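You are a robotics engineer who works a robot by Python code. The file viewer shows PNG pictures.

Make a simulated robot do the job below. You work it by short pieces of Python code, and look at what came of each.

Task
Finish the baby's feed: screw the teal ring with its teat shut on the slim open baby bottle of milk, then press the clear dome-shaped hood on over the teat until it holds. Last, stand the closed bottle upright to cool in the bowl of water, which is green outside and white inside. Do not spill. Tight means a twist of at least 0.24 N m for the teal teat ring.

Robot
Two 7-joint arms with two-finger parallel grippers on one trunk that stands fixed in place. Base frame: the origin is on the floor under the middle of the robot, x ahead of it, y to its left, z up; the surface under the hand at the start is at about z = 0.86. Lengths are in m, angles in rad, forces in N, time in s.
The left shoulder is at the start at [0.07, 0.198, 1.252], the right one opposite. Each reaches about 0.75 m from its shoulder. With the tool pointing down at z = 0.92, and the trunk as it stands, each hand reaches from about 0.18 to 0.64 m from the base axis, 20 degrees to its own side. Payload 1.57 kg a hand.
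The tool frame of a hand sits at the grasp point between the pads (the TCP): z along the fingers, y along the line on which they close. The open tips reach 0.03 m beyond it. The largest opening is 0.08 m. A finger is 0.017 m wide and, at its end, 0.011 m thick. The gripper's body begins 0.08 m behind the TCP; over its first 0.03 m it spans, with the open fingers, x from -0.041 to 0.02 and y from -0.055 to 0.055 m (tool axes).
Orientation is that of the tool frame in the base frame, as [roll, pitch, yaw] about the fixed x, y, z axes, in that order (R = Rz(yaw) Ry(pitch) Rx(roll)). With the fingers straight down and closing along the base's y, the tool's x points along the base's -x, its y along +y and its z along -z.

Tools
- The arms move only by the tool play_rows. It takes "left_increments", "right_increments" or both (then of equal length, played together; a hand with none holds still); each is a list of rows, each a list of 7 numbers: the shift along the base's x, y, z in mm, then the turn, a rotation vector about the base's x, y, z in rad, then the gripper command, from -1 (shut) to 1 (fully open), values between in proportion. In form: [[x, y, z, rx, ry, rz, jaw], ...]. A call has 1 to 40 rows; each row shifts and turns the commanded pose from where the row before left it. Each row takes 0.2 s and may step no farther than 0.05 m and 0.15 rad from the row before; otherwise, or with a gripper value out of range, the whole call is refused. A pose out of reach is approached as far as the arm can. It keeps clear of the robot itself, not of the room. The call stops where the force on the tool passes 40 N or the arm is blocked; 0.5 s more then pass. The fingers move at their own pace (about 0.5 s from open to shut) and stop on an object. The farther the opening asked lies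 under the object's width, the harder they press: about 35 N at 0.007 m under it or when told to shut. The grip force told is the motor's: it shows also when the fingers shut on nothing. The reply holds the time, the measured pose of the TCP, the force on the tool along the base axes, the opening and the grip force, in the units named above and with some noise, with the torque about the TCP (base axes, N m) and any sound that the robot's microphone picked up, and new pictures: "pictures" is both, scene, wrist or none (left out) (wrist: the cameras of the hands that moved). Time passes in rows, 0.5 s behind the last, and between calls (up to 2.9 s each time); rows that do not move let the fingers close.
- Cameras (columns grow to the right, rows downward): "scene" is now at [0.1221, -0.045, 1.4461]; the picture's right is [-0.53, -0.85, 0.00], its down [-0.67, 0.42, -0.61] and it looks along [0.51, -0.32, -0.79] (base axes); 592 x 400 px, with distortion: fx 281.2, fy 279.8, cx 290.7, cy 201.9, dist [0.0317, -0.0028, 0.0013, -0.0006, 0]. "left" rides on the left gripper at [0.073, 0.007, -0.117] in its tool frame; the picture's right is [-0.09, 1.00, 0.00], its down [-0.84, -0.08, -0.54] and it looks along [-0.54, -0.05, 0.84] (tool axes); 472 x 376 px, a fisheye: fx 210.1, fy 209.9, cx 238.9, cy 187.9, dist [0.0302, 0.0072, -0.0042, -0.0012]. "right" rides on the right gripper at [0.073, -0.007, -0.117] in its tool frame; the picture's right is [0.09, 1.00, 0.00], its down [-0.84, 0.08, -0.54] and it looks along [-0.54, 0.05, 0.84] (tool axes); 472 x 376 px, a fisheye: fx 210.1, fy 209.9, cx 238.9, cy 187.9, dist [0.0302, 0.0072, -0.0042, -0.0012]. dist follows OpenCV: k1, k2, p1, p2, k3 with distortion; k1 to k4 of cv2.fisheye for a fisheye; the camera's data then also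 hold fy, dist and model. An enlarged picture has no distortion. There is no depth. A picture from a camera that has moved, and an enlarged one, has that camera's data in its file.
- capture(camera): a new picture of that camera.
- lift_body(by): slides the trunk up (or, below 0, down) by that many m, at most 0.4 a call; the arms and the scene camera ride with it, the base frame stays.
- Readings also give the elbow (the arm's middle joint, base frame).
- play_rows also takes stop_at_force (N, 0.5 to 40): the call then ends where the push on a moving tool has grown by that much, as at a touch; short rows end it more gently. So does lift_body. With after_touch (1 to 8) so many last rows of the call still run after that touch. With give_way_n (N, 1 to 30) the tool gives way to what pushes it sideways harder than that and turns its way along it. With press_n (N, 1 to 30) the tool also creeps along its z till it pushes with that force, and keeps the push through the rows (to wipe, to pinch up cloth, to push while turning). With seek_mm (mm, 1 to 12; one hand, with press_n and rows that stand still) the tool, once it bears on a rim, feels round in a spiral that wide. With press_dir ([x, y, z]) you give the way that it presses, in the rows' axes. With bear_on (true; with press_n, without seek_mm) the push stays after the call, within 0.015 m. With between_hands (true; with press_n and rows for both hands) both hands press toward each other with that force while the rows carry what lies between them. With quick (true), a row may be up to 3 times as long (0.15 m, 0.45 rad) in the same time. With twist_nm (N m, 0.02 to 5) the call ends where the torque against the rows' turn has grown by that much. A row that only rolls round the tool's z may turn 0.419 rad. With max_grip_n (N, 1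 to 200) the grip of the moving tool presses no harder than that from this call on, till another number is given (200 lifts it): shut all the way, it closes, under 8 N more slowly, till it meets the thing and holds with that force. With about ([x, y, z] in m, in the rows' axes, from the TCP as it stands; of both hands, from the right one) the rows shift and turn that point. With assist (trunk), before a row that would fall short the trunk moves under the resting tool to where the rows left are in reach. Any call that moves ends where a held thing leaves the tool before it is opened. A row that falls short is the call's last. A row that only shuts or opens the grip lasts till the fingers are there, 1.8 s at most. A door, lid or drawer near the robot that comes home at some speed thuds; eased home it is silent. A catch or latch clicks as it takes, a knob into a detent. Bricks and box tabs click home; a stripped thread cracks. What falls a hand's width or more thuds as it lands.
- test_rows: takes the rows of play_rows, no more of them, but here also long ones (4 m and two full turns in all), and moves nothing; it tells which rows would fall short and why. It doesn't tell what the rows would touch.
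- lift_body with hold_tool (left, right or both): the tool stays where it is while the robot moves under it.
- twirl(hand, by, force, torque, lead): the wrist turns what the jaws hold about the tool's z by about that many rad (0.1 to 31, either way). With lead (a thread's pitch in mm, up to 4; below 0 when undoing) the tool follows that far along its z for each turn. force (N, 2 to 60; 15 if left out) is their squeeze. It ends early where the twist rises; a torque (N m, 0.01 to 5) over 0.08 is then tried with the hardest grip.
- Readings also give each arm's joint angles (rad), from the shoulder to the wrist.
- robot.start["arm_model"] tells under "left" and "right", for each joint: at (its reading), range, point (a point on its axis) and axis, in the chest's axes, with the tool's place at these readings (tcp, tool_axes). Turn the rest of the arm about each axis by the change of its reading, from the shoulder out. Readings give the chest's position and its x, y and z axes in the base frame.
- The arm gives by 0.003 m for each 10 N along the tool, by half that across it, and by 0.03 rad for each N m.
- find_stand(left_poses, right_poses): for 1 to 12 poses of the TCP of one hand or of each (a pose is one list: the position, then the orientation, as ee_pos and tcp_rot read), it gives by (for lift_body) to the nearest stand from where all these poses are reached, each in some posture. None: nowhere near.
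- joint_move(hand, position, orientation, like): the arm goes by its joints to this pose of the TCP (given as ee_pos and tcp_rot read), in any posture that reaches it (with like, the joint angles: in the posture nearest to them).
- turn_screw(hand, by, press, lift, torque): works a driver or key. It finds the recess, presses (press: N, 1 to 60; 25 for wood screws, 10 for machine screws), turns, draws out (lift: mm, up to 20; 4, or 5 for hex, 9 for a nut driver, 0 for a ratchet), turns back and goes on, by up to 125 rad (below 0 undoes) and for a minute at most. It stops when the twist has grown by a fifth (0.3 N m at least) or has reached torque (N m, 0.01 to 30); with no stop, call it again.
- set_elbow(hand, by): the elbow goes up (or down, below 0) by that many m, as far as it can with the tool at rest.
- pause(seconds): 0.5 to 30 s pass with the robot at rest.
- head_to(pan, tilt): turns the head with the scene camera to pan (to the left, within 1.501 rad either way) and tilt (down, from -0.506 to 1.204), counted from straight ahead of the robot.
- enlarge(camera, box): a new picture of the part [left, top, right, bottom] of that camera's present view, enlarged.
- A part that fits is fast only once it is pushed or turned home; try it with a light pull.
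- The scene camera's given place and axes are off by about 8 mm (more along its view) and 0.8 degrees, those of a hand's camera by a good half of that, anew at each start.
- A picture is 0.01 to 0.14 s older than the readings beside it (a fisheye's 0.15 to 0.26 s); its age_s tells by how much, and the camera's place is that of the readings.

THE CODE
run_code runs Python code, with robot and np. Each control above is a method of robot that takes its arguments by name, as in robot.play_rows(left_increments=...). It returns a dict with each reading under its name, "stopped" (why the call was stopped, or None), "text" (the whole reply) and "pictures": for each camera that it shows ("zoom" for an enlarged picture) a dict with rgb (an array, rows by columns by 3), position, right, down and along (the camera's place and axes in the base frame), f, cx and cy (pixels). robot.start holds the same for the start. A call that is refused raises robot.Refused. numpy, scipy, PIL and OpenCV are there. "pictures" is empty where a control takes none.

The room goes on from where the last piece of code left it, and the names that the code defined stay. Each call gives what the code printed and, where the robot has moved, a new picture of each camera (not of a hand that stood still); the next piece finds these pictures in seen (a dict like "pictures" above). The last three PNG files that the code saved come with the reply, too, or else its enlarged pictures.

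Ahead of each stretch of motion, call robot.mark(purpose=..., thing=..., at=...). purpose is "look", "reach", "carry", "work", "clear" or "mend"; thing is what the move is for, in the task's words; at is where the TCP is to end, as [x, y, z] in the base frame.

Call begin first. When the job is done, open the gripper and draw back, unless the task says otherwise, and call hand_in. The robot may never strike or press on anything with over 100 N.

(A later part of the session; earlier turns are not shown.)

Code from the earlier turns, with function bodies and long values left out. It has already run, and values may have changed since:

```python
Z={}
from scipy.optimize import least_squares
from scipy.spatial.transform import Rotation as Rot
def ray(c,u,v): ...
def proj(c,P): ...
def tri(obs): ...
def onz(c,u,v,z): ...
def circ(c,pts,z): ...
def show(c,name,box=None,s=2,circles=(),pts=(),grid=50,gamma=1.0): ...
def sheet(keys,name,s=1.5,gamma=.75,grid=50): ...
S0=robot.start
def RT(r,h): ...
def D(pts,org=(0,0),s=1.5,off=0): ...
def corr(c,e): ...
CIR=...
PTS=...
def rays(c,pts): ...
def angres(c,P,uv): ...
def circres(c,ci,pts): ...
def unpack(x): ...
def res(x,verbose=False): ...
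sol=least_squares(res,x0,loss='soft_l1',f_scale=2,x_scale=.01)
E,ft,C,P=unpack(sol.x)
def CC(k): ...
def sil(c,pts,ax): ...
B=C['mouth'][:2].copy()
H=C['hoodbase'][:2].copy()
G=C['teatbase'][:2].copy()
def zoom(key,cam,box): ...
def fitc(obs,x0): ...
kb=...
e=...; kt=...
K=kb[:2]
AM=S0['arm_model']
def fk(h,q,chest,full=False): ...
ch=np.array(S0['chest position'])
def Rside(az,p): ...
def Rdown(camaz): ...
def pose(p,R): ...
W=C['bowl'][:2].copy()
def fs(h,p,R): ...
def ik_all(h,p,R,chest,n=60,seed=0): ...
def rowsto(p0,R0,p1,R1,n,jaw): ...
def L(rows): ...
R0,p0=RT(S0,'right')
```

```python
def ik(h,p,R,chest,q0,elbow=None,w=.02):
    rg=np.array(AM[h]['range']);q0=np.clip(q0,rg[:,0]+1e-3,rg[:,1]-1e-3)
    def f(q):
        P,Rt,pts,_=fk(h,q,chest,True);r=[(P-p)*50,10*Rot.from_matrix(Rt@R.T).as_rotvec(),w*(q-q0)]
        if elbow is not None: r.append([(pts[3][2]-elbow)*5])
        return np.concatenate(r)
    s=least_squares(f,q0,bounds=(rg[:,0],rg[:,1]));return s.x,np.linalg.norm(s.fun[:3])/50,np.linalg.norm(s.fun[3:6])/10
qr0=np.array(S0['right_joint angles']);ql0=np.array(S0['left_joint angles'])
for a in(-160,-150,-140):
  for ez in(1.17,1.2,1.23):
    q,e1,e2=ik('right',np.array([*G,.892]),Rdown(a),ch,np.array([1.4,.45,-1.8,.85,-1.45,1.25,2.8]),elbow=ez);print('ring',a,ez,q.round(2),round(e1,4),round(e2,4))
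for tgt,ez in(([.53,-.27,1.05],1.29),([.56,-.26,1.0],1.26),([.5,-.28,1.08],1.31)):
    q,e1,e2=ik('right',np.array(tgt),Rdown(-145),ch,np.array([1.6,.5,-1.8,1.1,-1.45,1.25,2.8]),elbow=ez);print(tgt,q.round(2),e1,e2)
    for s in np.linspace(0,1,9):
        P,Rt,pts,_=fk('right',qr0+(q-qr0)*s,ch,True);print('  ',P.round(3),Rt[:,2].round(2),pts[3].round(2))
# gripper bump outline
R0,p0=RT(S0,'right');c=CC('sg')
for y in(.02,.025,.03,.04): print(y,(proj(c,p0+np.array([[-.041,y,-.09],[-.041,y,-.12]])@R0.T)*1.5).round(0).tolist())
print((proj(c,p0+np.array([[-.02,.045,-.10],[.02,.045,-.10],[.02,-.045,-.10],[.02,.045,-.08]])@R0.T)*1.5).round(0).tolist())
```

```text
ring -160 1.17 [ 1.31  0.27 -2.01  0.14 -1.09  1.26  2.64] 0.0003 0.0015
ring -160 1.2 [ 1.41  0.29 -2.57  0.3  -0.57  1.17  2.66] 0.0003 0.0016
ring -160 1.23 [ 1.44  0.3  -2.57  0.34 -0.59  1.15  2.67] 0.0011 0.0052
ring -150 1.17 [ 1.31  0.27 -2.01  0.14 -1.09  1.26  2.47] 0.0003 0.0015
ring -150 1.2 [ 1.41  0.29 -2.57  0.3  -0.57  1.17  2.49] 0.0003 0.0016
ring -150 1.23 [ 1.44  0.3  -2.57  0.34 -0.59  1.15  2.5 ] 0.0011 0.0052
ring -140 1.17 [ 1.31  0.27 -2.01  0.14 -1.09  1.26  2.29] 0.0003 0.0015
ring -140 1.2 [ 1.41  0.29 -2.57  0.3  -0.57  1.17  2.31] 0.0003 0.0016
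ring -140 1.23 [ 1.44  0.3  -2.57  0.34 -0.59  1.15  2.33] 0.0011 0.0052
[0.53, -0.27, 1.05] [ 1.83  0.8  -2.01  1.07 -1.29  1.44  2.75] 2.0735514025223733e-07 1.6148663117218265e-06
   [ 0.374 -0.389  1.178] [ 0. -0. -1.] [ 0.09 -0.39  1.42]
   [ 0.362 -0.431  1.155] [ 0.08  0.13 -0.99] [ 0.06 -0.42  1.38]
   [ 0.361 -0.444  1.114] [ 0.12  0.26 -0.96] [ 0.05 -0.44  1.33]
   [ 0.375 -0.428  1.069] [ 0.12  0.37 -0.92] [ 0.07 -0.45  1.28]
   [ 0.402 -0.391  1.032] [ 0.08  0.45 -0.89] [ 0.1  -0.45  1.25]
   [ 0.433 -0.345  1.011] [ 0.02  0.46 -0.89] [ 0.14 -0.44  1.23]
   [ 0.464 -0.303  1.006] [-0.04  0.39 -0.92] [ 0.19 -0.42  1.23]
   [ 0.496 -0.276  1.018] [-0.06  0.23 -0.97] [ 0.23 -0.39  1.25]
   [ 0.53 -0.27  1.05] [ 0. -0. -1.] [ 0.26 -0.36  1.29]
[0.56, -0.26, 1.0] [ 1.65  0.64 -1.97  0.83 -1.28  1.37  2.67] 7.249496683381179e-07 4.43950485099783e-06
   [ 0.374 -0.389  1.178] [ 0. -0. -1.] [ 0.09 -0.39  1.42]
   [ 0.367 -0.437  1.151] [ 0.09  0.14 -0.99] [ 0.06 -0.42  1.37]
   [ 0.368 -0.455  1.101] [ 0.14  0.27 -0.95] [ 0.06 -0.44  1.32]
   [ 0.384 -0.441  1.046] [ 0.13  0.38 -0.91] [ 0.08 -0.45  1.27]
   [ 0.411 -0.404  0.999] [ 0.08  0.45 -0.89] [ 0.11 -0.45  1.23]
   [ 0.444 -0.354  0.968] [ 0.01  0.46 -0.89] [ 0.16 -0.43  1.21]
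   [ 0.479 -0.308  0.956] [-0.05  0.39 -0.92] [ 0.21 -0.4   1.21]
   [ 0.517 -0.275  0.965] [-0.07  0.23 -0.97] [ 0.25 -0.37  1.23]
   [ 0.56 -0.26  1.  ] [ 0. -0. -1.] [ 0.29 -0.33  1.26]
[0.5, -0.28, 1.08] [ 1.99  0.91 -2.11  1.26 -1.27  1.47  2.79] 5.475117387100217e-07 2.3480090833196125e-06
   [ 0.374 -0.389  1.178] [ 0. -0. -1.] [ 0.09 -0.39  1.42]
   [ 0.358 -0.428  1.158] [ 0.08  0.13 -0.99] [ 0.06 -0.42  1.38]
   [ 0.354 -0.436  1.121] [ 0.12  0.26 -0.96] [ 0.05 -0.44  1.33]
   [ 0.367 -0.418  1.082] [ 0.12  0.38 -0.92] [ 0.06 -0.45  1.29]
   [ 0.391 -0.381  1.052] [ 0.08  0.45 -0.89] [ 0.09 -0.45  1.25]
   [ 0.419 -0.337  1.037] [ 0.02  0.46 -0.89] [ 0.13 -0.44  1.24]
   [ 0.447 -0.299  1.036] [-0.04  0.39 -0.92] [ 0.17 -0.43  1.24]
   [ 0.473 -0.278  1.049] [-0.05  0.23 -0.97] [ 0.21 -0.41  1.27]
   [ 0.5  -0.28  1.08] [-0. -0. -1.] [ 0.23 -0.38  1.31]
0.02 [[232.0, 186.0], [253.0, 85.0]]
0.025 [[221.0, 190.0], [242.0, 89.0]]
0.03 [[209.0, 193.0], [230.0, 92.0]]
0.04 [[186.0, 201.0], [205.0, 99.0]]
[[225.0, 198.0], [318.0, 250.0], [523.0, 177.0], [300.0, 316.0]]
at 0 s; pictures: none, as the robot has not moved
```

```python
def ikf(h,p,R,chest,q0,fix):
    rg=np.array(AM[h]['range']);q0=np.clip(q0,rg[:,0]+1e-3,rg[:,1]-1e-3)
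    def f(q):
        P,Rt=fk(h,q,chest);return np.r_[(P-p)*50,10*Rot.from_matrix(Rt@R.T).as_rotvec(),[.3*(q[i]-v) for i,v in fix.items()],.002*(q-q0)]
    s=least_squares(f,q0,bounds=(rg[:,0],rg[:,1]));return s.x,round(float(np.linalg.norm(s.fun[:3])/50),4)
for dz in(-.05,-.08,-.11):
    c2=ch+[0,0,dz]
    for nm,p,R,q0 in(('ring',[*G,.892],Rdown(142),[1.4,.45,-1.8,.85,-1.45,1.25,-2.3]),('hood',[*H,.897],Rdown(-150),[1.4,.45,-1.8,.85,-1.45,1.25,2.6]),('hood up',[*H,.96],Rdown(-150),[1.4,.45,-1.8,.85,-1.45,1.25,2.6]),('bottle',[*B,.985],Rdown(215),[1.6,.6,-1.8,1.8,-1.45,1.5,-2.3]),('bottle hi',[*B,1.07],Rdown(0),[1.6,.6,-1.8,1.8,-1.45,1.5,1.2])):
        q,e=ikf('right',np.array(p),R,c2,np.array(q0),{2:-1.85});print(dz,nm,q.round(2),e,fk('right',q,c2,True)[2][3].round(2))
    for az in(-75,-90):
        o=ik_all('left',np.array([*B,.906]),Rside(az,20),c2,n=12)
        print(dz,'left',az,[(round(float(m),2),q.round(2).tolist(),e.round(2).tolist()) for m,q,e in o[:4]])
```

```text
-0.05 ring [ 1.44  0.44 -1.85  0.46 -1.32  1.32 -2.48] 0.0 [ 0.31 -0.28  1.16]
-0.05 hood [ 1.42  0.46 -1.85  0.26 -1.27  1.36  2.4 ] 0.0 [ 0.3  -0.29  1.16]
-0.05 hood up [ 1.57  0.55 -1.85  0.43 -1.31  1.46  2.48] 0.0 [ 0.3  -0.31  1.19]
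-0.05 bottle [ 1.8   0.57 -1.85  1.83 -1.42  1.37 -2.53] 0.0 [ 0.29 -0.31  1.25]
-0.05 bottle hi [ 2.04  0.57 -1.85  1.8  -1.19  1.47  1.16] 0.0 [ 0.27 -0.31  1.3 ]
-0.05 left -75 [(0.63, [0.34, 0.9, -1.16, 1.88, -0.94, 0.31, -1.62], [0.14, 0.38, 1.04]), (0.56, [0.54, 0.96, -1.44, 1.95, -0.51, 0.17, -1.98], [0.16, 0.39, 1.06]), (0.29, [1.52, 0.78, -2.27, 1.87, -2.14, -0.34, 0.22], [0.26, 0.36, 1.17]), (0.26, [0.28, 0.93, -1.07, 2.25, 1.14, -0.33, 2.63], [0.13, 0.38, 1.04])]
-0.05 left -90 [(0.83, [0.35, 0.77, -0.99, 1.68, -1.05, 0.75, -1.62], [0.15, 0.35, 1.02]), (0.74, [0.79, 0.91, -1.59, 1.77, -0.49, 0.5, -1.96], [0.2, 0.38, 1.08]), (0.28, [1.38, 0.85, -2.28, 1.99, 0.53, 0.37, -2.75], [0.25, 0.37, 1.15]), (0.19, [1.68, 0.6, -2.38, 1.74, -2.51, -0.55, 0.66], [0.29, 0.32, 1.21])]
-0.08 ring [ 1.51  0.48 -1.85  0.53 -1.33  1.37 -2.44] 0.0 [ 0.3  -0.29  1.15]
-0.08 hood [ 1.5   0.52 -1.85  0.37 -1.3   1.4   2.45] 0.0 [ 0.3  -0.3   1.15]
-0.08 hood up [ 1.63  0.56 -1.85  0.44 -1.32  1.52  2.49] 0.0 [ 0.3  -0.31  1.18]
-0.08 bottle [ 1.89  0.57 -1.85  1.83 -1.34  1.41 -2.55] 0.0 [ 0.29 -0.31  1.24]
-0.08 bottle hi [ 2.12  0.56 -1.85  1.77 -1.11  1.51  1.13] 0.0 [ 0.27 -0.31  1.28]
-0.08 left -75 [(0.58, [0.06, 0.75, -0.69, 1.93, -1.44, 0.6, -1.22], [0.1, 0.36, 0.98]), (0.58, [0.11, 0.79, -0.75, 1.93, -1.39, 0.55, -1.24], [0.11, 0.36, 0.99]), (0.18, [1.7, 0.76, -2.39, 1.95, -2.0, -0.36, 0.18], [0.27, 0.36, 1.18]), (0.05, [1.45, 0.93, -1.99, 2.08, -2.81, -0.09, 0.87], [0.24, 0.38, 1.14])]
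-0.08 left -90 [(0.76, [0.29, 0.74, -0.83, 1.76, -1.19, 0.84, -1.45], [0.15, 0.35, 0.99]), (0.65, [0.9, 0.95, -1.65, 1.86, -0.49, 0.48, -1.89], [0.2, 0.39, 1.07]), (0.44, [1.31, 0.93, -2.13, 2.0, 0.15, 0.36, -2.4], [0.23, 0.38, 1.11]), (0.36, [0.8, 0.98, -1.3, 2.15, 1.99, -0.49, 2.08], [0.19, 0.39, 1.06])]
-0.11 ring [ 1.58  0.5  -1.85  0.58 -1.33  1.43 -2.42] 0.0 [ 0.3  -0.3   1.14]
-0.11 hood [ 1.56  0.55 -1.85  0.42 -1.31  1.45  2.48] 0.0 [ 0.3  -0.31  1.13]
-0.11 hood up [ 1.69  0.55 -1.85  0.43 -1.33  1.58  2.48] 0.0 [ 0.3  -0.31  1.16]
-0.11 bottle [ 1.97  0.57 -1.85  1.82 -1.25  1.44 -2.57] 0.0 [ 0.28 -0.31  1.22]
-0.11 bottle hi [ 2.19  0.55 -1.85  1.73 -1.04  1.56  1.1 ] 0.0 [ 0.26 -0.31  1.27]
-0.11 left -75 [(0.5, [0.29, 0.91, -0.9, 2.02, -1.34, 0.47, -1.12], [0.14, 0.38, 0.98]), (0.48, [0.49, 1.0, -1.15, 2.03, -1.16, 0.33, -1.23], [0.15, 0.39, 1.01]), (0.48, [0.51, 1.0, -1.18, 2.03, -1.13, 0.32, -1.24], [0.16, 0.39, 1.01]), (0.2, [0.87, 1.09, -1.67, 2.31, 0.38, -0.08, -2.69], [0.18, 0.41, 1.05])]
-0.11 left -90 [(0.69, [0.16, 0.6, -0.55, 1.82, -1.42, 1.04, -1.29], [0.13, 0.33, 0.93]), (0.57, [1.05, 1.0, -1.74, 1.95, -0.44, 0.45, -1.85], [0.21, 0.39, 1.06]), (0.27, [0.25, 0.77, -0.66, 2.24, 1.6, -0.88, 2.3], [0.14, 0.36, 0.96]), (0.2, [1.86, 0.71, -2.33, 1.94, -2.66, -0.46, 0.9], [0.27, 0.35, 1.18])]
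at 0 s; pictures: none, as the robot has not moved
```

```python
robot.mark(purpose='reach',thing='teal ring with its teat',at=[float(G[0]),float(G[1]),0.892])
r=robot.lift_body(by=-0.08);print(r['text']);last=r
ch=np.array(r['chest position'])
qr0=np.array(r['right_joint angles'])
pre=np.array([G[0]-.012,G[1]-.003,.995])
q1,e=ikf('right',pre,Rdown(142),ch,np.array([1.6,.5,-1.85,.6,-1.3,1.4,-2.4]),{2:-1.85});print(q1.round(2),e)
for s in np.linspace(0,1,11):
    P_,Rt,pts,_=fk('right',qr0+(q1-qr0)*s,ch,True);print('  ',P_.round(3),'tip',(P_+Rt[:,2]*.03).round(3),'cam',(P_+Rt@[.085,0,-.125]).round(3),pts[3].round(2))
```

```text
t: 1.5
left_ee_pos: [0.4496, -0.0083, 1.0589]
left_tcp_rot: [3.139, -0.002, 3.141]
left_ft_force: [0.5, -0.7, -0.2]
left_moment: [0.02, 0.01, 0.0]
left_gripper_width: 0.0796
left_gripper_force: 0.1
left_joint angles: [1.88, 0.325, -1.583, 1.669, 1.869, -1.628, 1.351]
left_elbow: [0.3063, 0.2519, 1.2437]
right_ee_pos: [0.3755, -0.3897, 1.0952]
right_tcp_rot: [3.139, -0.001, -3.141]
right_ft_force: [-0.4, -0.3, 0.4]
right_moment: [0.01, 0.01, 0.0]
right_gripper_width: 0.0799
right_gripper_force: 0.1
right_joint angles: [0.066, 2.32, -0.265, 1.632, -0.822, 1.4, 3.005]
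right_elbow: [0.0865, -0.3869, 1.3362]
trunk travel left (down, up): [-0.745, 0.195]
chest position: [0.0037, -0.0021, 1.1701]
chest axes: [[1.0, 0.0, -0.0022], [0.0, 1.0, 0.0012], [0.0022, -0.0012, 1.0]]
head pan, tilt: [-0.56, 0.916]
[ 1.74  0.59 -1.85  0.72 -1.34  1.56 -2.37] 0.0
   [ 0.374 -0.389  1.099] tip [ 0.374 -0.389  1.069] cam [ 0.288 -0.389  1.223] [ 0.09 -0.39  1.34]
   [ 0.368 -0.43   1.084] tip [ 0.37  -0.427  1.054] cam [ 0.28  -0.477  1.198] [ 0.07 -0.41  1.3 ]
   [ 0.367 -0.453  1.053] tip [ 0.371 -0.446  1.024] cam [ 0.296 -0.542  1.152] [ 0.06 -0.43  1.26]
   [ 0.375 -0.455  1.014] tip [ 0.38  -0.445  0.986] cam [ 0.339 -0.574  1.101] [ 0.07 -0.45  1.21]
   [ 0.394 -0.438  0.976] tip [ 0.398 -0.426  0.949] cam [ 0.405 -0.565  1.058] [ 0.09 -0.45  1.18]
   [ 0.42  -0.407  0.945] tip [ 0.422 -0.393  0.919] cam [ 0.476 -0.514  1.035] [ 0.12 -0.44  1.15]
   [ 0.449 -0.368  0.926] tip [ 0.45  -0.353  0.9  ] cam [ 0.531 -0.433  1.035] [ 0.16 -0.43  1.13]
   [ 0.48  -0.328  0.921] tip [ 0.479 -0.314  0.894] cam [ 0.556 -0.341  1.051] [ 0.2  -0.41  1.13]
   [ 0.511 -0.293  0.93 ] tip [ 0.509 -0.283  0.902] cam [ 0.549 -0.261  1.072] [ 0.24 -0.38  1.14]
   [ 0.541 -0.268  0.953] tip [ 0.539 -0.262  0.924] cam [ 0.525 -0.213  1.093] [ 0.27 -0.35  1.17]
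   [ 0.572 -0.253  0.995] tip [ 0.572 -0.253  0.965] cam [ 0.505 -0.201  1.12 ] [ 0.29 -0.31  1.2 ]
at 2 s; pictures: scene, right, left
```

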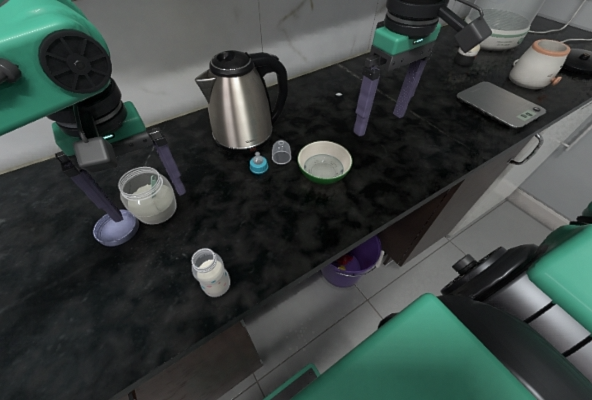

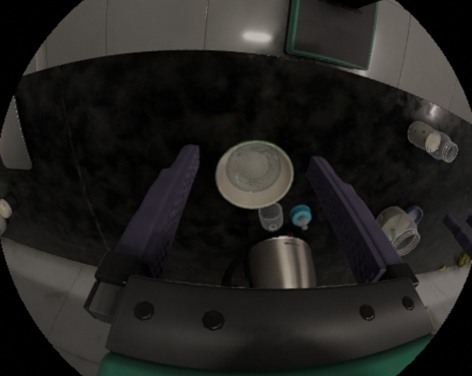

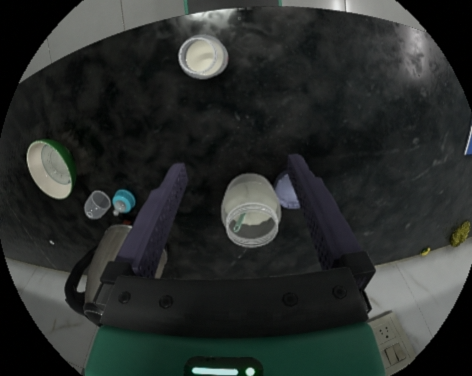

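```python
for tgt,j3 in(([.53,-.265,1.06],-1.85),([.53,-.265,1.06],-2.1),([.55,-.26,1.06],-2.1),([.51,-.27,1.07],-2.1),([.54,-.26,1.08],-2.1)):
    q1,e=ikf('right',np.array(tgt),Rdown(142),ch,np.array([1.9,.7,-1.85,.9,-1.3,1.5,-2.4]),{2:j3})
    T=[]
    for s in np.linspace(0,1,41):
        P_,Rt,pts,_=fk('right',qr0+(q1-qr0)*s,ch,True);T.append([P_+Rt@[0,.05,.03],P_+Rt@[0,-.05,.03],P_+Rt@[.1,0,-.11]])
    T=np.array(T);i=np.argmin(T[:,:2,2].min(1))
    print(tgt,q1.round(2),e,'lowest tip',T[i,:2].round(3).tolist(),'kettle axis dist',np.linalg.norm(T[:,:,:2]-K,axis=2).min(0).round(3),pts[3].round(2))
cs=[C['mouth'],C['flange'],C['teatbase'],C['hoodbase'],C['bowl']]
zoom('t1','left',[172,27,236,87]);zoom('t2','right',[252,192,322,242]);zoom('t3','scene',[180,240,245,302])
for k,n in(('t1','a'),('t2','b'),('t3','c')): show(CC(k),n+'.png',s=2,circles=cs,grid=0)
```

```text
[0.53, -0.265, 1.06] [ 1.92  0.77 -1.85  1.   -1.34  1.68 -2.27] 0.0 lowest tip [[0.434, -0.39, 0.93], [0.433, -0.302, 0.977]] kettle axis dist [0.16  0.218 0.177] [ 0.26 -0.35  1.23]
[0.53, -0.265, 1.06] [ 2.05  0.73 -2.1   1.01 -1.17  1.6  -2.29] 0.0 lowest tip [[0.437, -0.364, 0.92], [0.435, -0.28, 0.973]] kettle axis dist [0.162 0.218 0.171] [ 0.26 -0.35  1.25]
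[0.55, -0.26, 1.06] [ 2.    0.64 -2.1   0.85 -1.14  1.61 -2.35] 0.0 lowest tip [[0.445, -0.366, 0.906], [0.446, -0.282, 0.962]] kettle axis dist [0.144 0.198 0.157] [ 0.27 -0.33  1.25]
[0.51, -0.27, 1.07] [ 2.11  0.81 -2.1   1.13 -1.19  1.62 -2.25] 0.0 lowest tip [[0.428, -0.364, 0.935], [0.425, -0.279, 0.987]] kettle axis dist [0.179 0.239 0.184] [ 0.24 -0.36  1.26]
[0.54, -0.26, 1.08] [ 2.05  0.66 -2.1   0.9  -1.14  1.65 -2.33] 0.0 lowest tip [[0.444, -0.362, 0.921], [0.443, -0.279, 0.977]] kettle axis dist [0.153 0.208 0.162] [ 0.26 -0.33  1.26]
at 2 s; pictures: a.png, b.png, c.png
```

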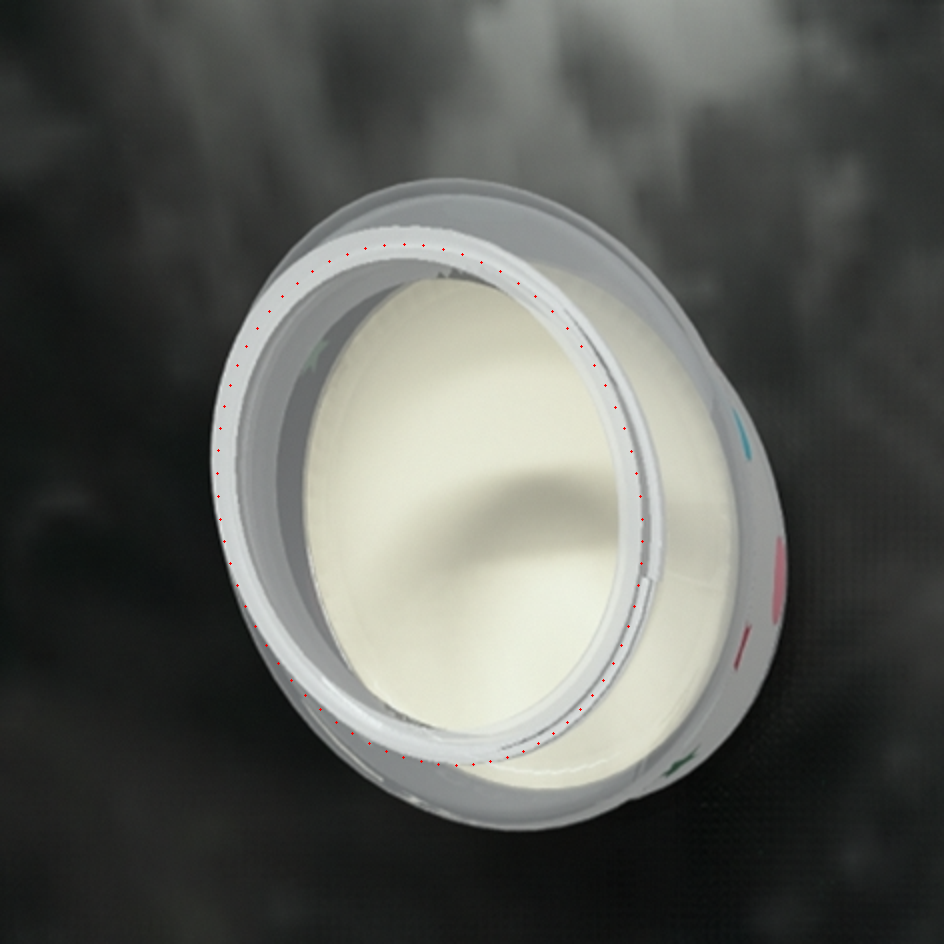

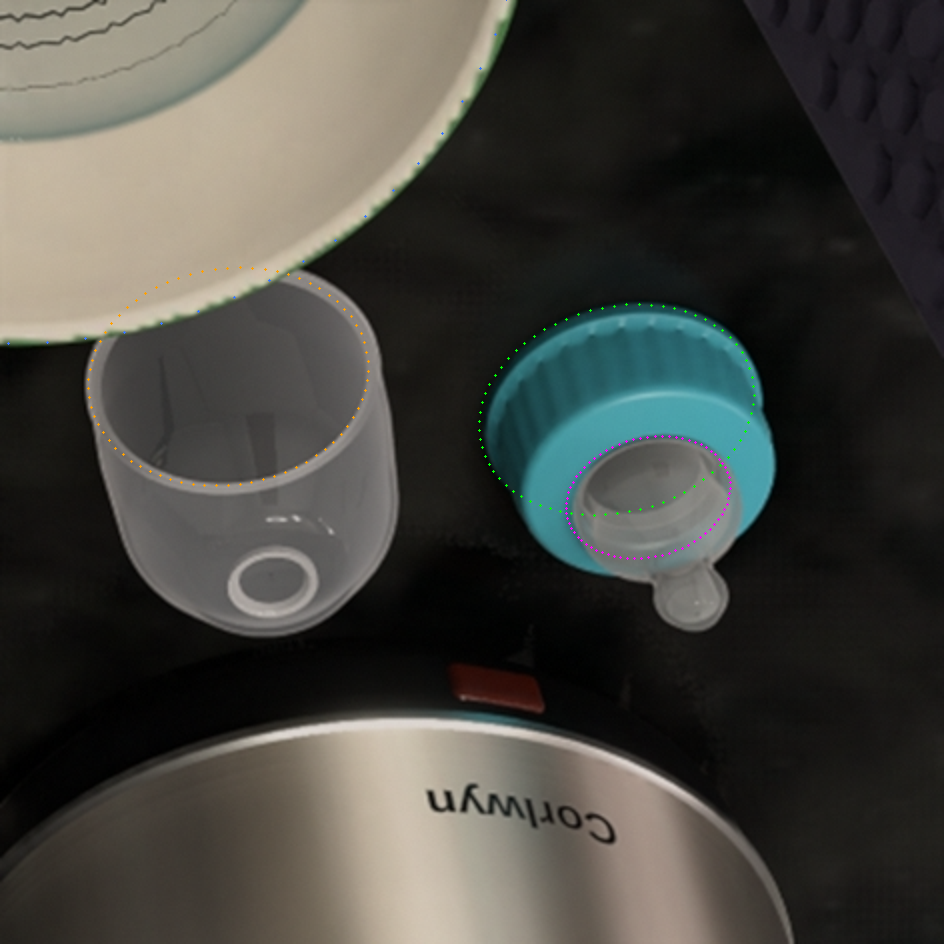

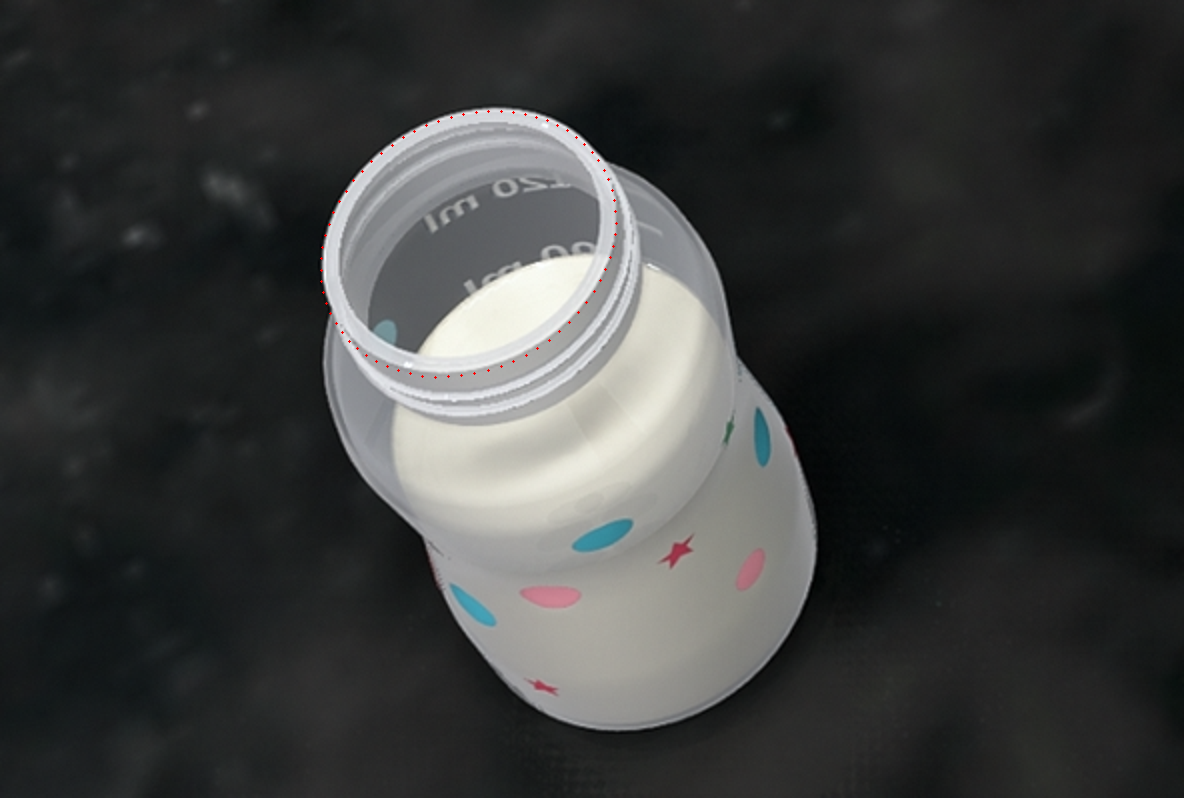

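```python
for tgt in([.50,-.275,1.09],[.47,-.29,1.09],[.45,-.30,1.09],[.48,-.28,1.12]):
  for j3 in(-1.5,-1.8,-2.1):
    q1,e=ikf('right',np.array(tgt),Rdown(142),ch,np.array([1.9,.7,-1.85,.9,-1.3,1.5,-2.4]),{2:j3})
    T=[]
    for s in np.linspace(0,1,41):
        P_,Rt,pts,_=fk('right',qr0+(q1-qr0)*s,ch,True);T.append([P_+Rt@[0,.05,.03],P_+Rt@[0,-.05,.03],P_])
    T=np.array(T)
    print(tgt,q1.round(2),e,'lowest tip',T[:,:2,2].min().round(3),'tcp',T[:,2,2].min().round(3),pts[3].round(2))
from scipy.interpolate import CubicSpline, PchipInterpolator
def path_rows(Ps,Rs,jaws):
    rows=[]
    for i in range(1,len(Ps)):
        rows.append([*((Ps[i]-Ps[i-1])*1000),*Rot.from_matrix(Rs[i]@Rs[i-1].T).as_rotvec(),jaws[i]])
    return L(rows)
def ease(n,a=.5):
    s=np.linspace(0,1,n+1);return (1-a)*s+a*(3*s**2-2*s**3)
def bez(pts,s):
    pts=[np.array(p,float) for p in pts]
    while len(pts)>1: pts=[a+(b-a)*s for a,b in zip(pts[:-1],pts[1:])]
    return pts[0]
def stat(rows):
    a=np.array(rows);return len(a),np.linalg.norm(a[:,:3],axis=1).max().round(1),np.linalg.norm(a[:,3:6],axis=1).max().round(3)
RL,pL=RT(last,'left')
for az in(-80,-90,-100):
    Rg=Rside(az,20);pg=np.array([*B,.907]);pp=pg-Rg[:,2]*.085
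    S=ease(22)
    Ps=[bez([pL,pL+[-.04,.09,-.01],pp-Rg[:,2]*.07+[0,0,.02],pp],s) for s in S]
    Rs=[RL]+[Rside(180+(az+180)*s,90-70*s) for s in S[1:]]
    rows=path_rows(Ps,Rs,[1]*len(S))+L(rowsto(pp,Rg,pg,Rg,5,1))
    print(az,stat(rows),robot.test_rows(left_increments=rows)['text'])
```

```text
[0.5, -0.275, 1.09] [ 1.81  0.88 -1.5   1.14 -1.54  1.87 -2.21] 0.0 lowest tip 0.968 tcp 1.015 [ 0.24 -0.37  1.22]
[0.5, -0.275, 1.09] [ 1.99  0.88 -1.8   1.14 -1.37  1.77 -2.23] 0.0 lowest tip 0.958 tcp 1.007 [ 0.24 -0.37  1.24]
[0.5, -0.275, 1.09] [ 2.16  0.84 -2.1   1.15 -1.19  1.67 -2.25] 0.0 lowest tip 0.947 tcp 0.999 [ 0.23 -0.37  1.26]
[0.47, -0.29, 1.09] [ 1.82  1.02 -1.5   1.3  -1.52  1.88 -2.18] 0.0 lowest tip 0.98 tcp 1.026 [ 0.22 -0.4   1.21]
[0.47, -0.29, 1.09] [ 2.02  1.02 -1.8   1.31 -1.38  1.79 -2.19] 0.0 lowest tip 0.971 tcp 1.019 [ 0.21 -0.4   1.23]
[0.47, -0.29, 1.09] [ 2.22  0.98 -2.1   1.31 -1.24  1.69 -2.22] 0.0 lowest tip 0.96 tcp 1.011 [ 0.21 -0.39  1.26]
[0.45, -0.3, 1.09] [ 1.83  1.11 -1.5   1.4  -1.5   1.89 -2.17] 0.0 lowest tip 0.988 tcp 1.032 [ 0.2  -0.41  1.21]
[0.45, -0.3, 1.09] [ 2.05  1.1  -1.8   1.4  -1.39  1.81 -2.18] 0.0 lowest tip 0.978 tcp 1.025 [ 0.19 -0.41  1.23]
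[0.45, -0.3, 1.09] [ 2.26  1.07 -2.1   1.41 -1.27  1.72 -2.2 ] 0.0 lowest tip 0.968 tcp 1.018 [ 0.19 -0.41  1.25]
[0.48, -0.28, 1.12] [ 1.88  0.93 -1.5   1.19 -1.51  1.94 -2.2 ] 0.0 lowest tip 0.987 tcp 1.034 [ 0.23 -0.38  1.23]
[0.48, -0.28, 1.12] [ 2.07  0.92 -1.8   1.2  -1.35  1.84 -2.21] 0.0 lowest tip 0.977 tcp 1.026 [ 0.22 -0.38  1.25]
[0.48, -0.28, 1.12] [ 2.25  0.89 -2.1   1.21 -1.19  1.74 -2.24] 0.0 lowest tip 0.967 tcp 1.018 [ 0.22 -0.38  1.27]
-80 (27, np.float64(17.0), np.float64(0.121)) every row is in reach
-90 (27, np.float64(17.0), np.float64(0.113)) every row is in reach
-100 (27, np.float64(17.0), np.float64(0.105)) every row is in reach
at 2 s; pictures: scene
```

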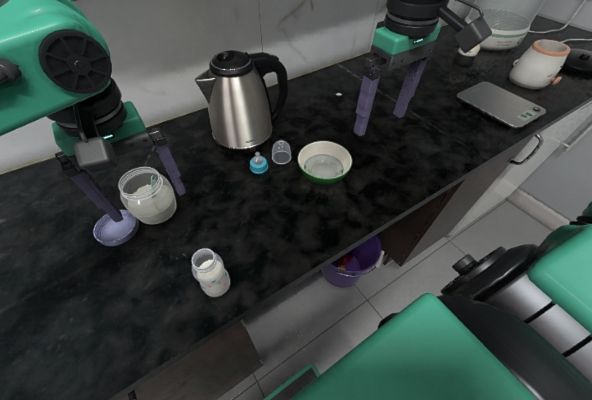

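```python
tgt=np.array([.49,-.278,1.085])
q1,e=ikf('right',tgt,Rdown(142),ch,np.array([1.9,.7,-1.85,.9,-1.3,1.5,-2.4]),{2:-1.75})
pz=pose(tgt,Rdown(142))
try:
    r=robot.joint_move(hand='right',position=pz[:3],orientation=pz[3:],like=[float(v) for v in q1]);print(r['text']);last=r
except robot.Refused as ex: print('refused',ex)
```

```text
t: 7.3
left_ee_pos: [0.4498, -0.0066, 1.0574]
left_tcp_rot: [3.139, -0.002, 3.141]
left_ft_force: [0.4, 0.7, -0.4]
left_moment: [-0.01, 0.01, 0.03]
left_gripper_width: 0.0796
left_gripper_force: 0.1
left_joint angles: [1.874, 0.326, -1.58, 1.676, 1.866, -1.63, 1.356]
left_elbow: [0.3057, 0.2532, 1.2446]
right_ee_pos: [0.4902, -0.2788, 1.0845]
right_tcp_rot: [3.141, -0.002, 2.474]
right_ft_force: [-0.3, -0.9, -0.1]
right_moment: [0.01, 0.01, 0.03]
right_gripper_width: 0.0799
right_gripper_force: 0.0
right_joint angles: [1.929, 0.939, -1.688, 1.222, -1.431, 1.803, -2.189]
right_elbow: [0.2312, -0.385, 1.2278]
trunk travel left (down, up): [-0.745, 0.195]
chest position: [0.0037, -0.0014, 1.1719]
chest axes: [[1.0, 0.0, -0.003], [0.0, 1.0, 0.0009], [0.003, -0.0009, 1.0]]
head pan, tilt: [-0.56, 0.916]
at 7 s; pictures: scene, right
```

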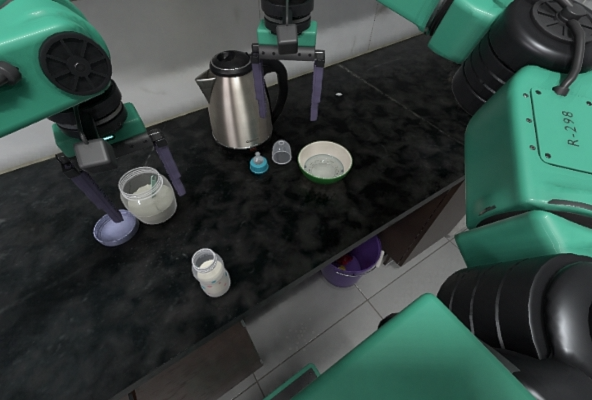

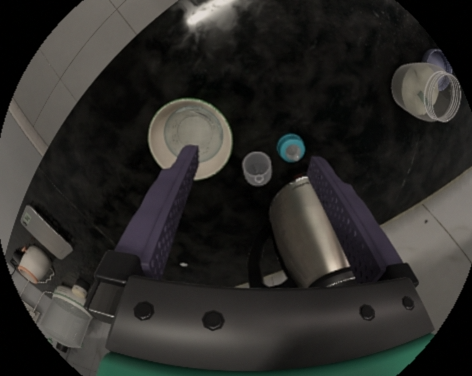

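```python
zoom('t2','right',[235,125,315,192])
show(CC('t2'),'a.png',s=2,circles=cs,grid=0)
RL,pL=RT(last,'left');RR,pR=RT(last,'right')
RgL=Rside(-90,20);pgL=np.array([*B,.907]);ppL=pgL-RgL[:,2]*.075
n=20;S=ease(n)
PsL=[bez([pL,pL+[-.04,.09,-.01],ppL-RgL[:,2]*.06+[0,0,.02],ppL],s) for s in S]
RsL=[RL]+[Rside(180+90*s,90-70*s) for s in S[1:]]
rowsL=path_rows(PsL,RsL,[1]*len(S))
pts=np.array([[0,.045,.03],[0,-.045,.03],[0,.05,-.03],[0,-.05,-.03],[.1,0,-.12],[-.041,0,-.08]])
A=np.array([p+pts@R.T for p,R in zip(PsL,RsL)]).reshape(-1,3)
def cyl(A,xy,r,top): return np.hypot(np.maximum(np.linalg.norm(A[:,:2]-xy,axis=1)-r,0),np.maximum(A[:,2]-top,0)).min().round(3)
print('clear bottle',cyl(A,B,.025,.967),'jar',cyl(A,C['jar'][:2],.05,.96),'low',A[:,2].min())
ppR=np.array([*G,.955]);RgR=Rdown(142)
PsR=[bez([pR,pR+[.04,.012,-.03],ppR+[0,0,.05],ppR],s) for s in S]
RsR=[RR]+[RgR]*n
rowsR=path_rows(PsR,RsR,[1]*5+[.5]*(n-4))
print(stat(rowsL),stat(rowsR),robot.test_rows(left_increments=rowsL,right_increments=rowsR)['text'])
g=np.array([*G,.892])
print('ring',robot.test_rows(right_increments=rowsR+L(rowsto(ppR,RgR,g,RgR,5,.5)))['text'])
hh=np.array([*H,.96]);print('hood',robot.test_rows(right_increments=rowsR+L(rowsto(ppR,RgR,hh,RgR,4,.5))+L(rowsto(hh,RgR,hh-[0,0,.065],RgR,5,.5)))['text'])
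for ez in(1.0,1.06,1.12):
    q,_,_=ik('left',pgL,RgL,ch,np.array([.8,.98,-1.3,2.15,1.99,-.49,2.08]),elbow=ez);_,_,pp_,ax=fk('left',q,ch,True)
    print(q.round(2),'wrist',pp_[5].round(3),'forearm end',(pp_[4]+ax[4]*((pp_[5]-pp_[4])@ax[4])).round(3))
```

```text
clear bottle 0.037 jar 0.113 low 0.9214857247632564
(20, np.float64(12.4), np.float64(0.124)) (20, np.float64(11.1), np.float64(0.005)) every row is in reach
ring every row is in reach
hood every row is in reach
[ 0.31  0.82 -0.79  2.18  1.67 -0.77  2.21] wrist [0.359 0.159 0.979] forearm end [0.325 0.144 1.022]
[ 0.77  0.98 -1.26  2.16  1.96 -0.51  2.1 ] wrist [0.359 0.159 0.979] forearm end [0.33  0.142 1.025]
[ 1.3   0.95 -1.77  2.09  2.52 -0.35  1.72] wrist [0.359 0.159 0.979] forearm end [0.351 0.14  1.032]
at 7 s; pictures: scene, a.png
```

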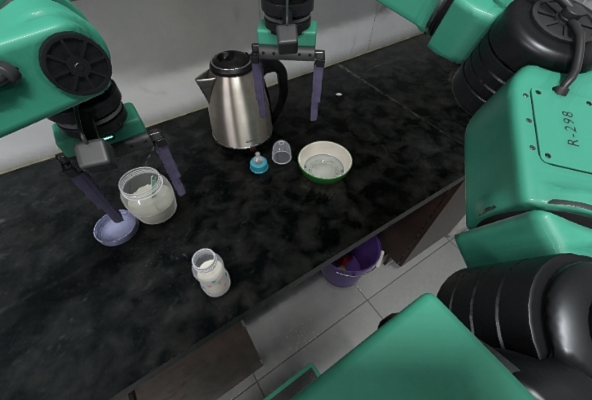

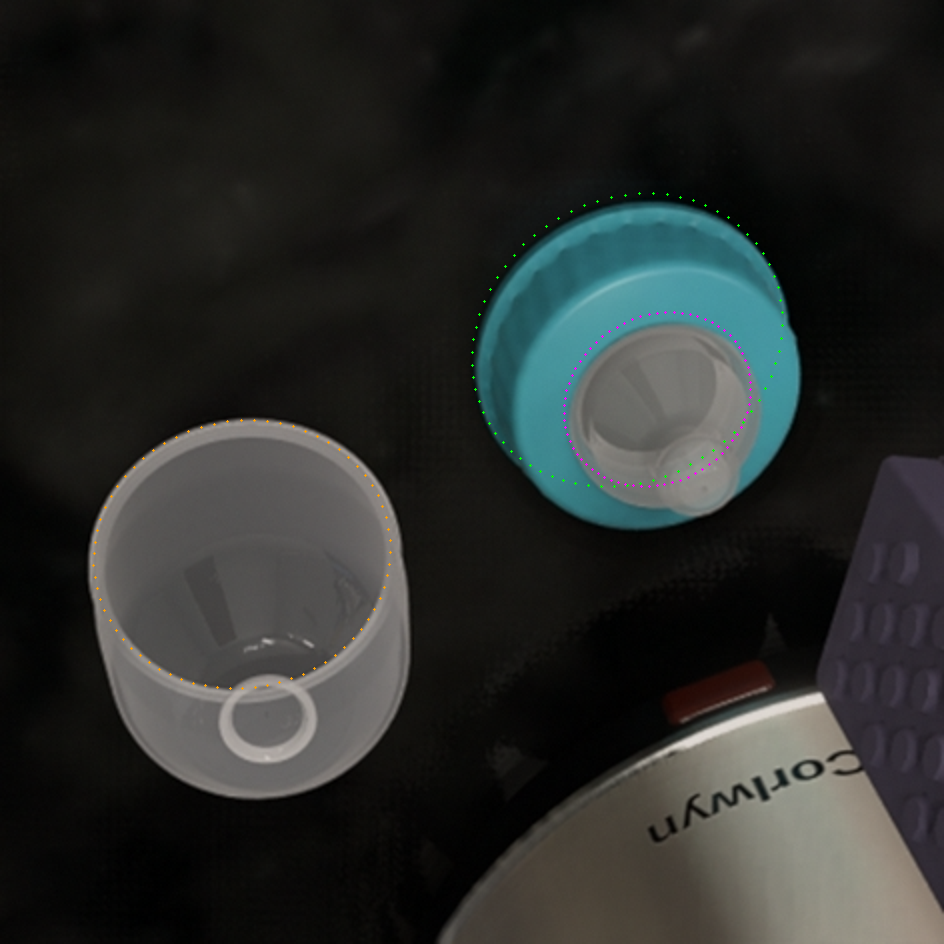

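```python
robot.mark(purpose='reach',thing='teal ring with its teat (right hand) and baby bottle (left hand)',at=[float(G[0]),float(G[1]),0.892])
r=robot.play_rows(left_increments=rowsL,right_increments=rowsR,pictures='both');print(r['text']);last=r
def zoom_at(key,cam,P,half):
    c=corr(robot.capture(camera=cam)['pictures'][cam],E[cam]);u,v=proj(c,np.array(P))[0]
    h,w=c['rgb'].shape[:2]
    return zoom(key,cam,[int(max(u-half,0)),int(max(v-half,0)),int(min(u+half,w)),int(min(v+half,h))])
zoom_at('r4','right',[*G,.875],50);zoom_at('l4','left',[*B,.92],80)
show(CC('r4'),'a.png',s=2,circles=cs,grid=0);show(CC('l4'),'b.png',s=2,circles=[C['mouth'],(*B,.863,.0245),(*B,.91,.0225),(*B,.94,.0247)],grid=0)
```

```text
t: 12.5
left_ee_pos: [0.3594, 0.0318, 0.9317]
left_tcp_rot: [3.133, -1.216, -1.556]
left_ft_force: [0.3, -0.2, -0.3]
left_moment: [0.0, 0.0, -0.01]
left_gripper_width: 0.0796
left_gripper_force: 0.0
left_joint angles: [1.197, 1.222, -1.588, 2.169, 2.52, -0.569, 1.702]
left_elbow: [0.1723, 0.4238, 1.1329]
right_ee_pos: [0.5838, -0.2481, 0.9556]
right_tcp_rot: [-3.14, 0.003, 2.483]
right_ft_force: [0.7, 0.3, 0.3]
right_moment: [-0.01, 0.02, 0.01]
right_gripper_width: 0.0599
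right_gripper_force: 0.0
right_joint angles: [1.607, 0.536, -1.717, 0.627, -1.452, 1.517, -2.398]
right_elbow: [0.2997, -0.3027, 1.1802]
left joints allow a turn about the tool's z of: [5.061, -1.571]
right joints allow a turn about the tool's z of: [5.411, -0.524]
trunk travel left (down, up): [-0.745, 0.195]
chest position: [0.0038, -0.0005, 1.1735]
chest axes: [[1.0, 0.0, -0.0029], [0.0, 1.0, 0.0], [0.0029, 0.0, 1.0]]
head pan, tilt: [-0.56, 0.916]
at 13 s; pictures: scene, right, left, a.png, b.png
```

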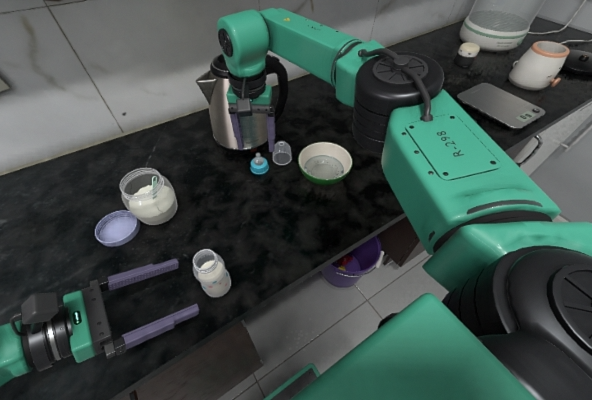

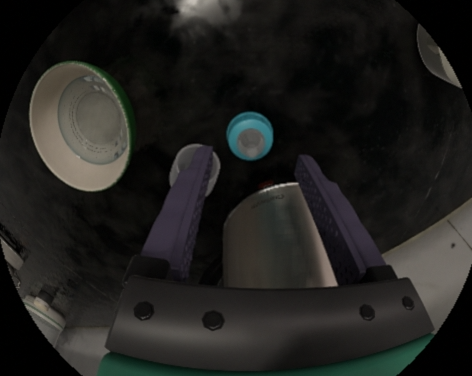

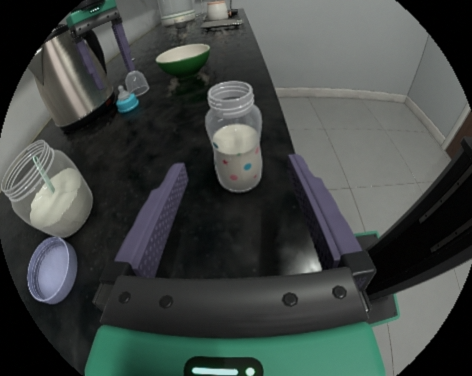

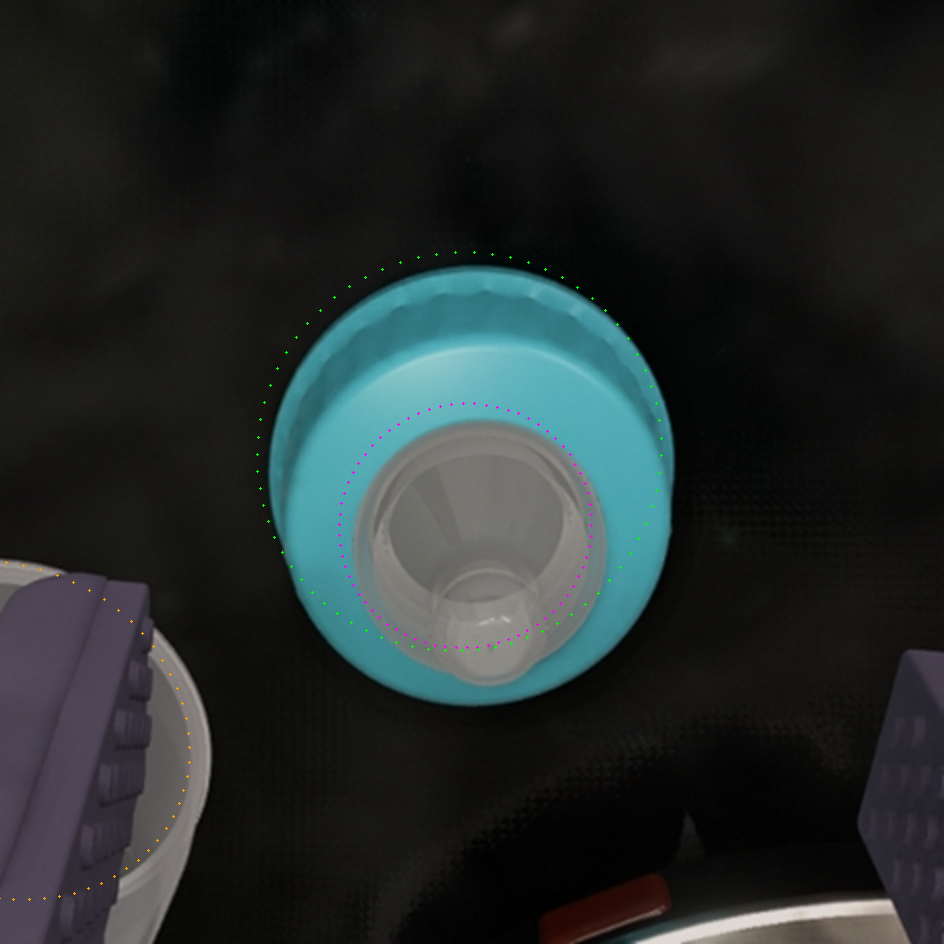

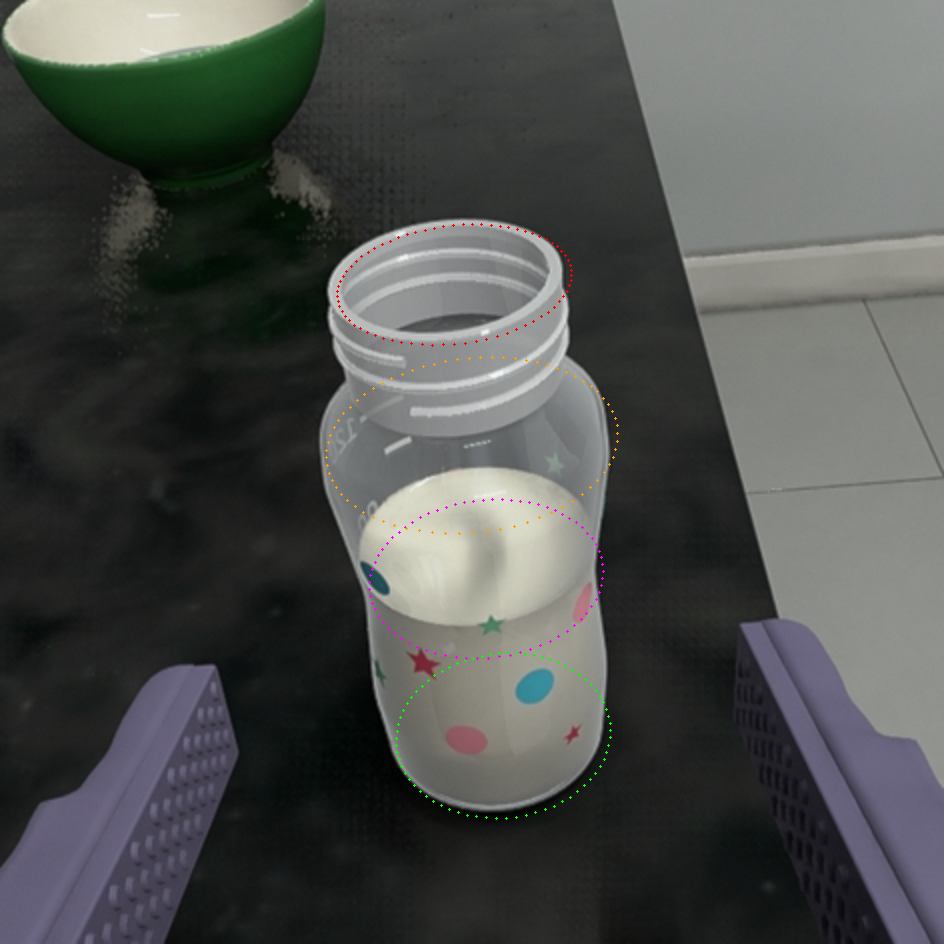

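```python
o2=dict(s=2)
CIR['flange'][1].extend([('r4',D([(270,470),(290,380),(370,295),(475,266),(570,290),(645,365),(674,460)],**o2)),('t2',D([(476,370),(500,290),(570,222),(650,201),(725,223),(775,280),(790,325),(500,445)],**o2))])
CIR['teatbase'][1].extend([('r4',D([(355,530),(390,457),(483,420),(565,452),(603,520)],**o2)),('t2',D([(570,410),(600,352),(675,324),(730,340),(758,385)],**o2))])
CIR['hoodbase'][1].append(('t2',D([(250,427),(340,455),(393,540),(375,625),(310,680),(230,696),(140,660),(97,570),(120,490),(180,441)],**o2)))
CIR['mouth'][1].extend([('l4',D([(465,219),(530,231),(562,265),(545,303),(490,331),(420,343),(360,332),(329,295),(345,258),(400,229)],**o2)),
 ('t3',D([(492,107),(570,125),(613,180),(612,250),(570,320),(500,362),(440,373),(370,352),(325,295),(330,215),(385,145)],**o2))])
CIR['mouth'][1][:]=[o for o in CIR['mouth'][1] if o[0]!='l1']
PTS['hoodtop'][1].append(('t2',D([(268,718)],**o2)[0]));PTS['teat'][1].append(('t2',D([(699,477)],**o2)[0]))
PTS['switch'][1].append(('t2',D([(720,692)],**o2)[0]))
extra=['r4','t2','l4','t3']
x1=np.r_[sol.x,np.zeros(6*len(extra))];nb=len(sol.x)
Zraw={k:Z[k] for k in extra}
def res2(x,verbose=False):
    r=[]
    for i,k in enumerate(extra):
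        e=x[nb+6*i:nb+6*i+6];Z[k]=corr(Zraw[k],e);r.append(e/[.0006,.0006,.0006,.0015,.0015,.0015])
    return np.concatenate([res(x[:nb],verbose)]+r)
sol2=least_squares(res2,x1,loss='soft_l1',f_scale=2,x_scale=.01);res2(sol2.x)
E,ft,C,P=unpack(sol2.x);print(E,ft);print(sol2.x[nb:].reshape(-1,6))
for k in C: print(k,C[k])
for k in P: print(k,P[k])
B=C['mouth'][:2].copy();G=(C['flange'][:2]+C['teatbase'][:2])/2;H=C['hoodbase'][:2].copy();W=C['bowl'][:2].copy()
def oncyl(c,uv,ax,r):
    d=rays(c,[uv])[0];o=c['position'];a=d[:2]@d[:2];b=2*(o[:2]-ax)@d[:2];cc=(o[:2]-ax)@(o[:2]-ax)-r*r
    t=(-b-np.sqrt(b*b-4*a*cc))/(2*a);return o+t*d
for uv in D([(405,343),(403,361),(405,386),(413,412),(420,436)],**o2): print(oncyl(CC('l4'),uv,B,.018))
print(sil(CC('l4'),D([(347,380),(321,440),(335,510),(366,600),(376,690),(398,770),(568,355),(608,430),(603,510),(596,590),(606,680),(603,750),(329,315),(569,310),(569,340)],**o2),B))
show(CC('r4'),'a.png',s=2,circles=[C['flange'],C['teatbase'],C['hoodbase']],grid=0);show(CC('l4'),'b.png',s=2,circles=[C['mouth']],grid=0)
```

```text
{'scene': array([0.0015, 0.0003, 0.    , 0.0046, 0.0066, 0.009 ]), 'right': array([-0.0111,  0.002 ,  0.0151, -0.0009, -0.0033, -0.0027]), 'left': array([ 0.0023, -0.0032, -0.0002, -0.0055,  0.0005, -0.0044])} [0.0083 0.0405 0.0305]
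[[-0.0005 -0.0002 -0.0003  0.0004 -0.0007 -0.0002]
 [ 0.0001 -0.0004  0.0002  0.0008  0.0004 -0.0005]
 [ 0.0006 -0.0003 -0.0001 -0.0004  0.0001  0.0006]
 [-0.0001  0.      0.0001 -0.0001 -0.0001 -0.    ]]
mouth [ 0.3598 -0.0388  0.9666  0.0174]
hoodbase [ 0.5844 -0.3163  0.8604  0.0235]
flange [ 0.5848 -0.2501  0.8608  0.0229]
teatbase [ 0.5849 -0.2501  0.8822  0.013 ]
ringtop [ 0.5856 -0.2502  0.8781  0.0201]
jar [0.586  0.0005 0.9598 0.0364]
lid [0.582  0.0835 0.8762 0.0386]
bowl [ 0.4764 -0.3677  0.914   0.0619]
hoodtop [ 0.5843 -0.3163  0.9082]
teat [ 0.5851 -0.2502  0.9041]
switch [ 0.6364 -0.2623  0.8746]
scoop [ 0.6025 -0.0233  0.9372]
button [ 0.3389 -1.0144  0.8833]
disp [ 0.3391 -0.9723  0.8786]
[ 0.3651 -0.0216  0.9667]
[ 0.3658 -0.0219  0.9639]
[ 0.3661 -0.022   0.96  ]
[ 0.3656 -0.0218  0.9559]
[ 0.3651 -0.0216  0.9519]
[(93.4, 17.1), (84.5, 23.3), (70.7, 23.8), (48.9, 22.3), (24.6, 24.6), (-3.1, 24.3), (93.1, 17.9), (79.9, 24.2), (63.5, 23.5), (44.3, 22.2), (19.0, 24.3), (-5.0, 23.8), (104.1, 17.7), (100.3, 18.2), (95.5, 18.1)]
at 13 s; pictures: a.png, b.png
```

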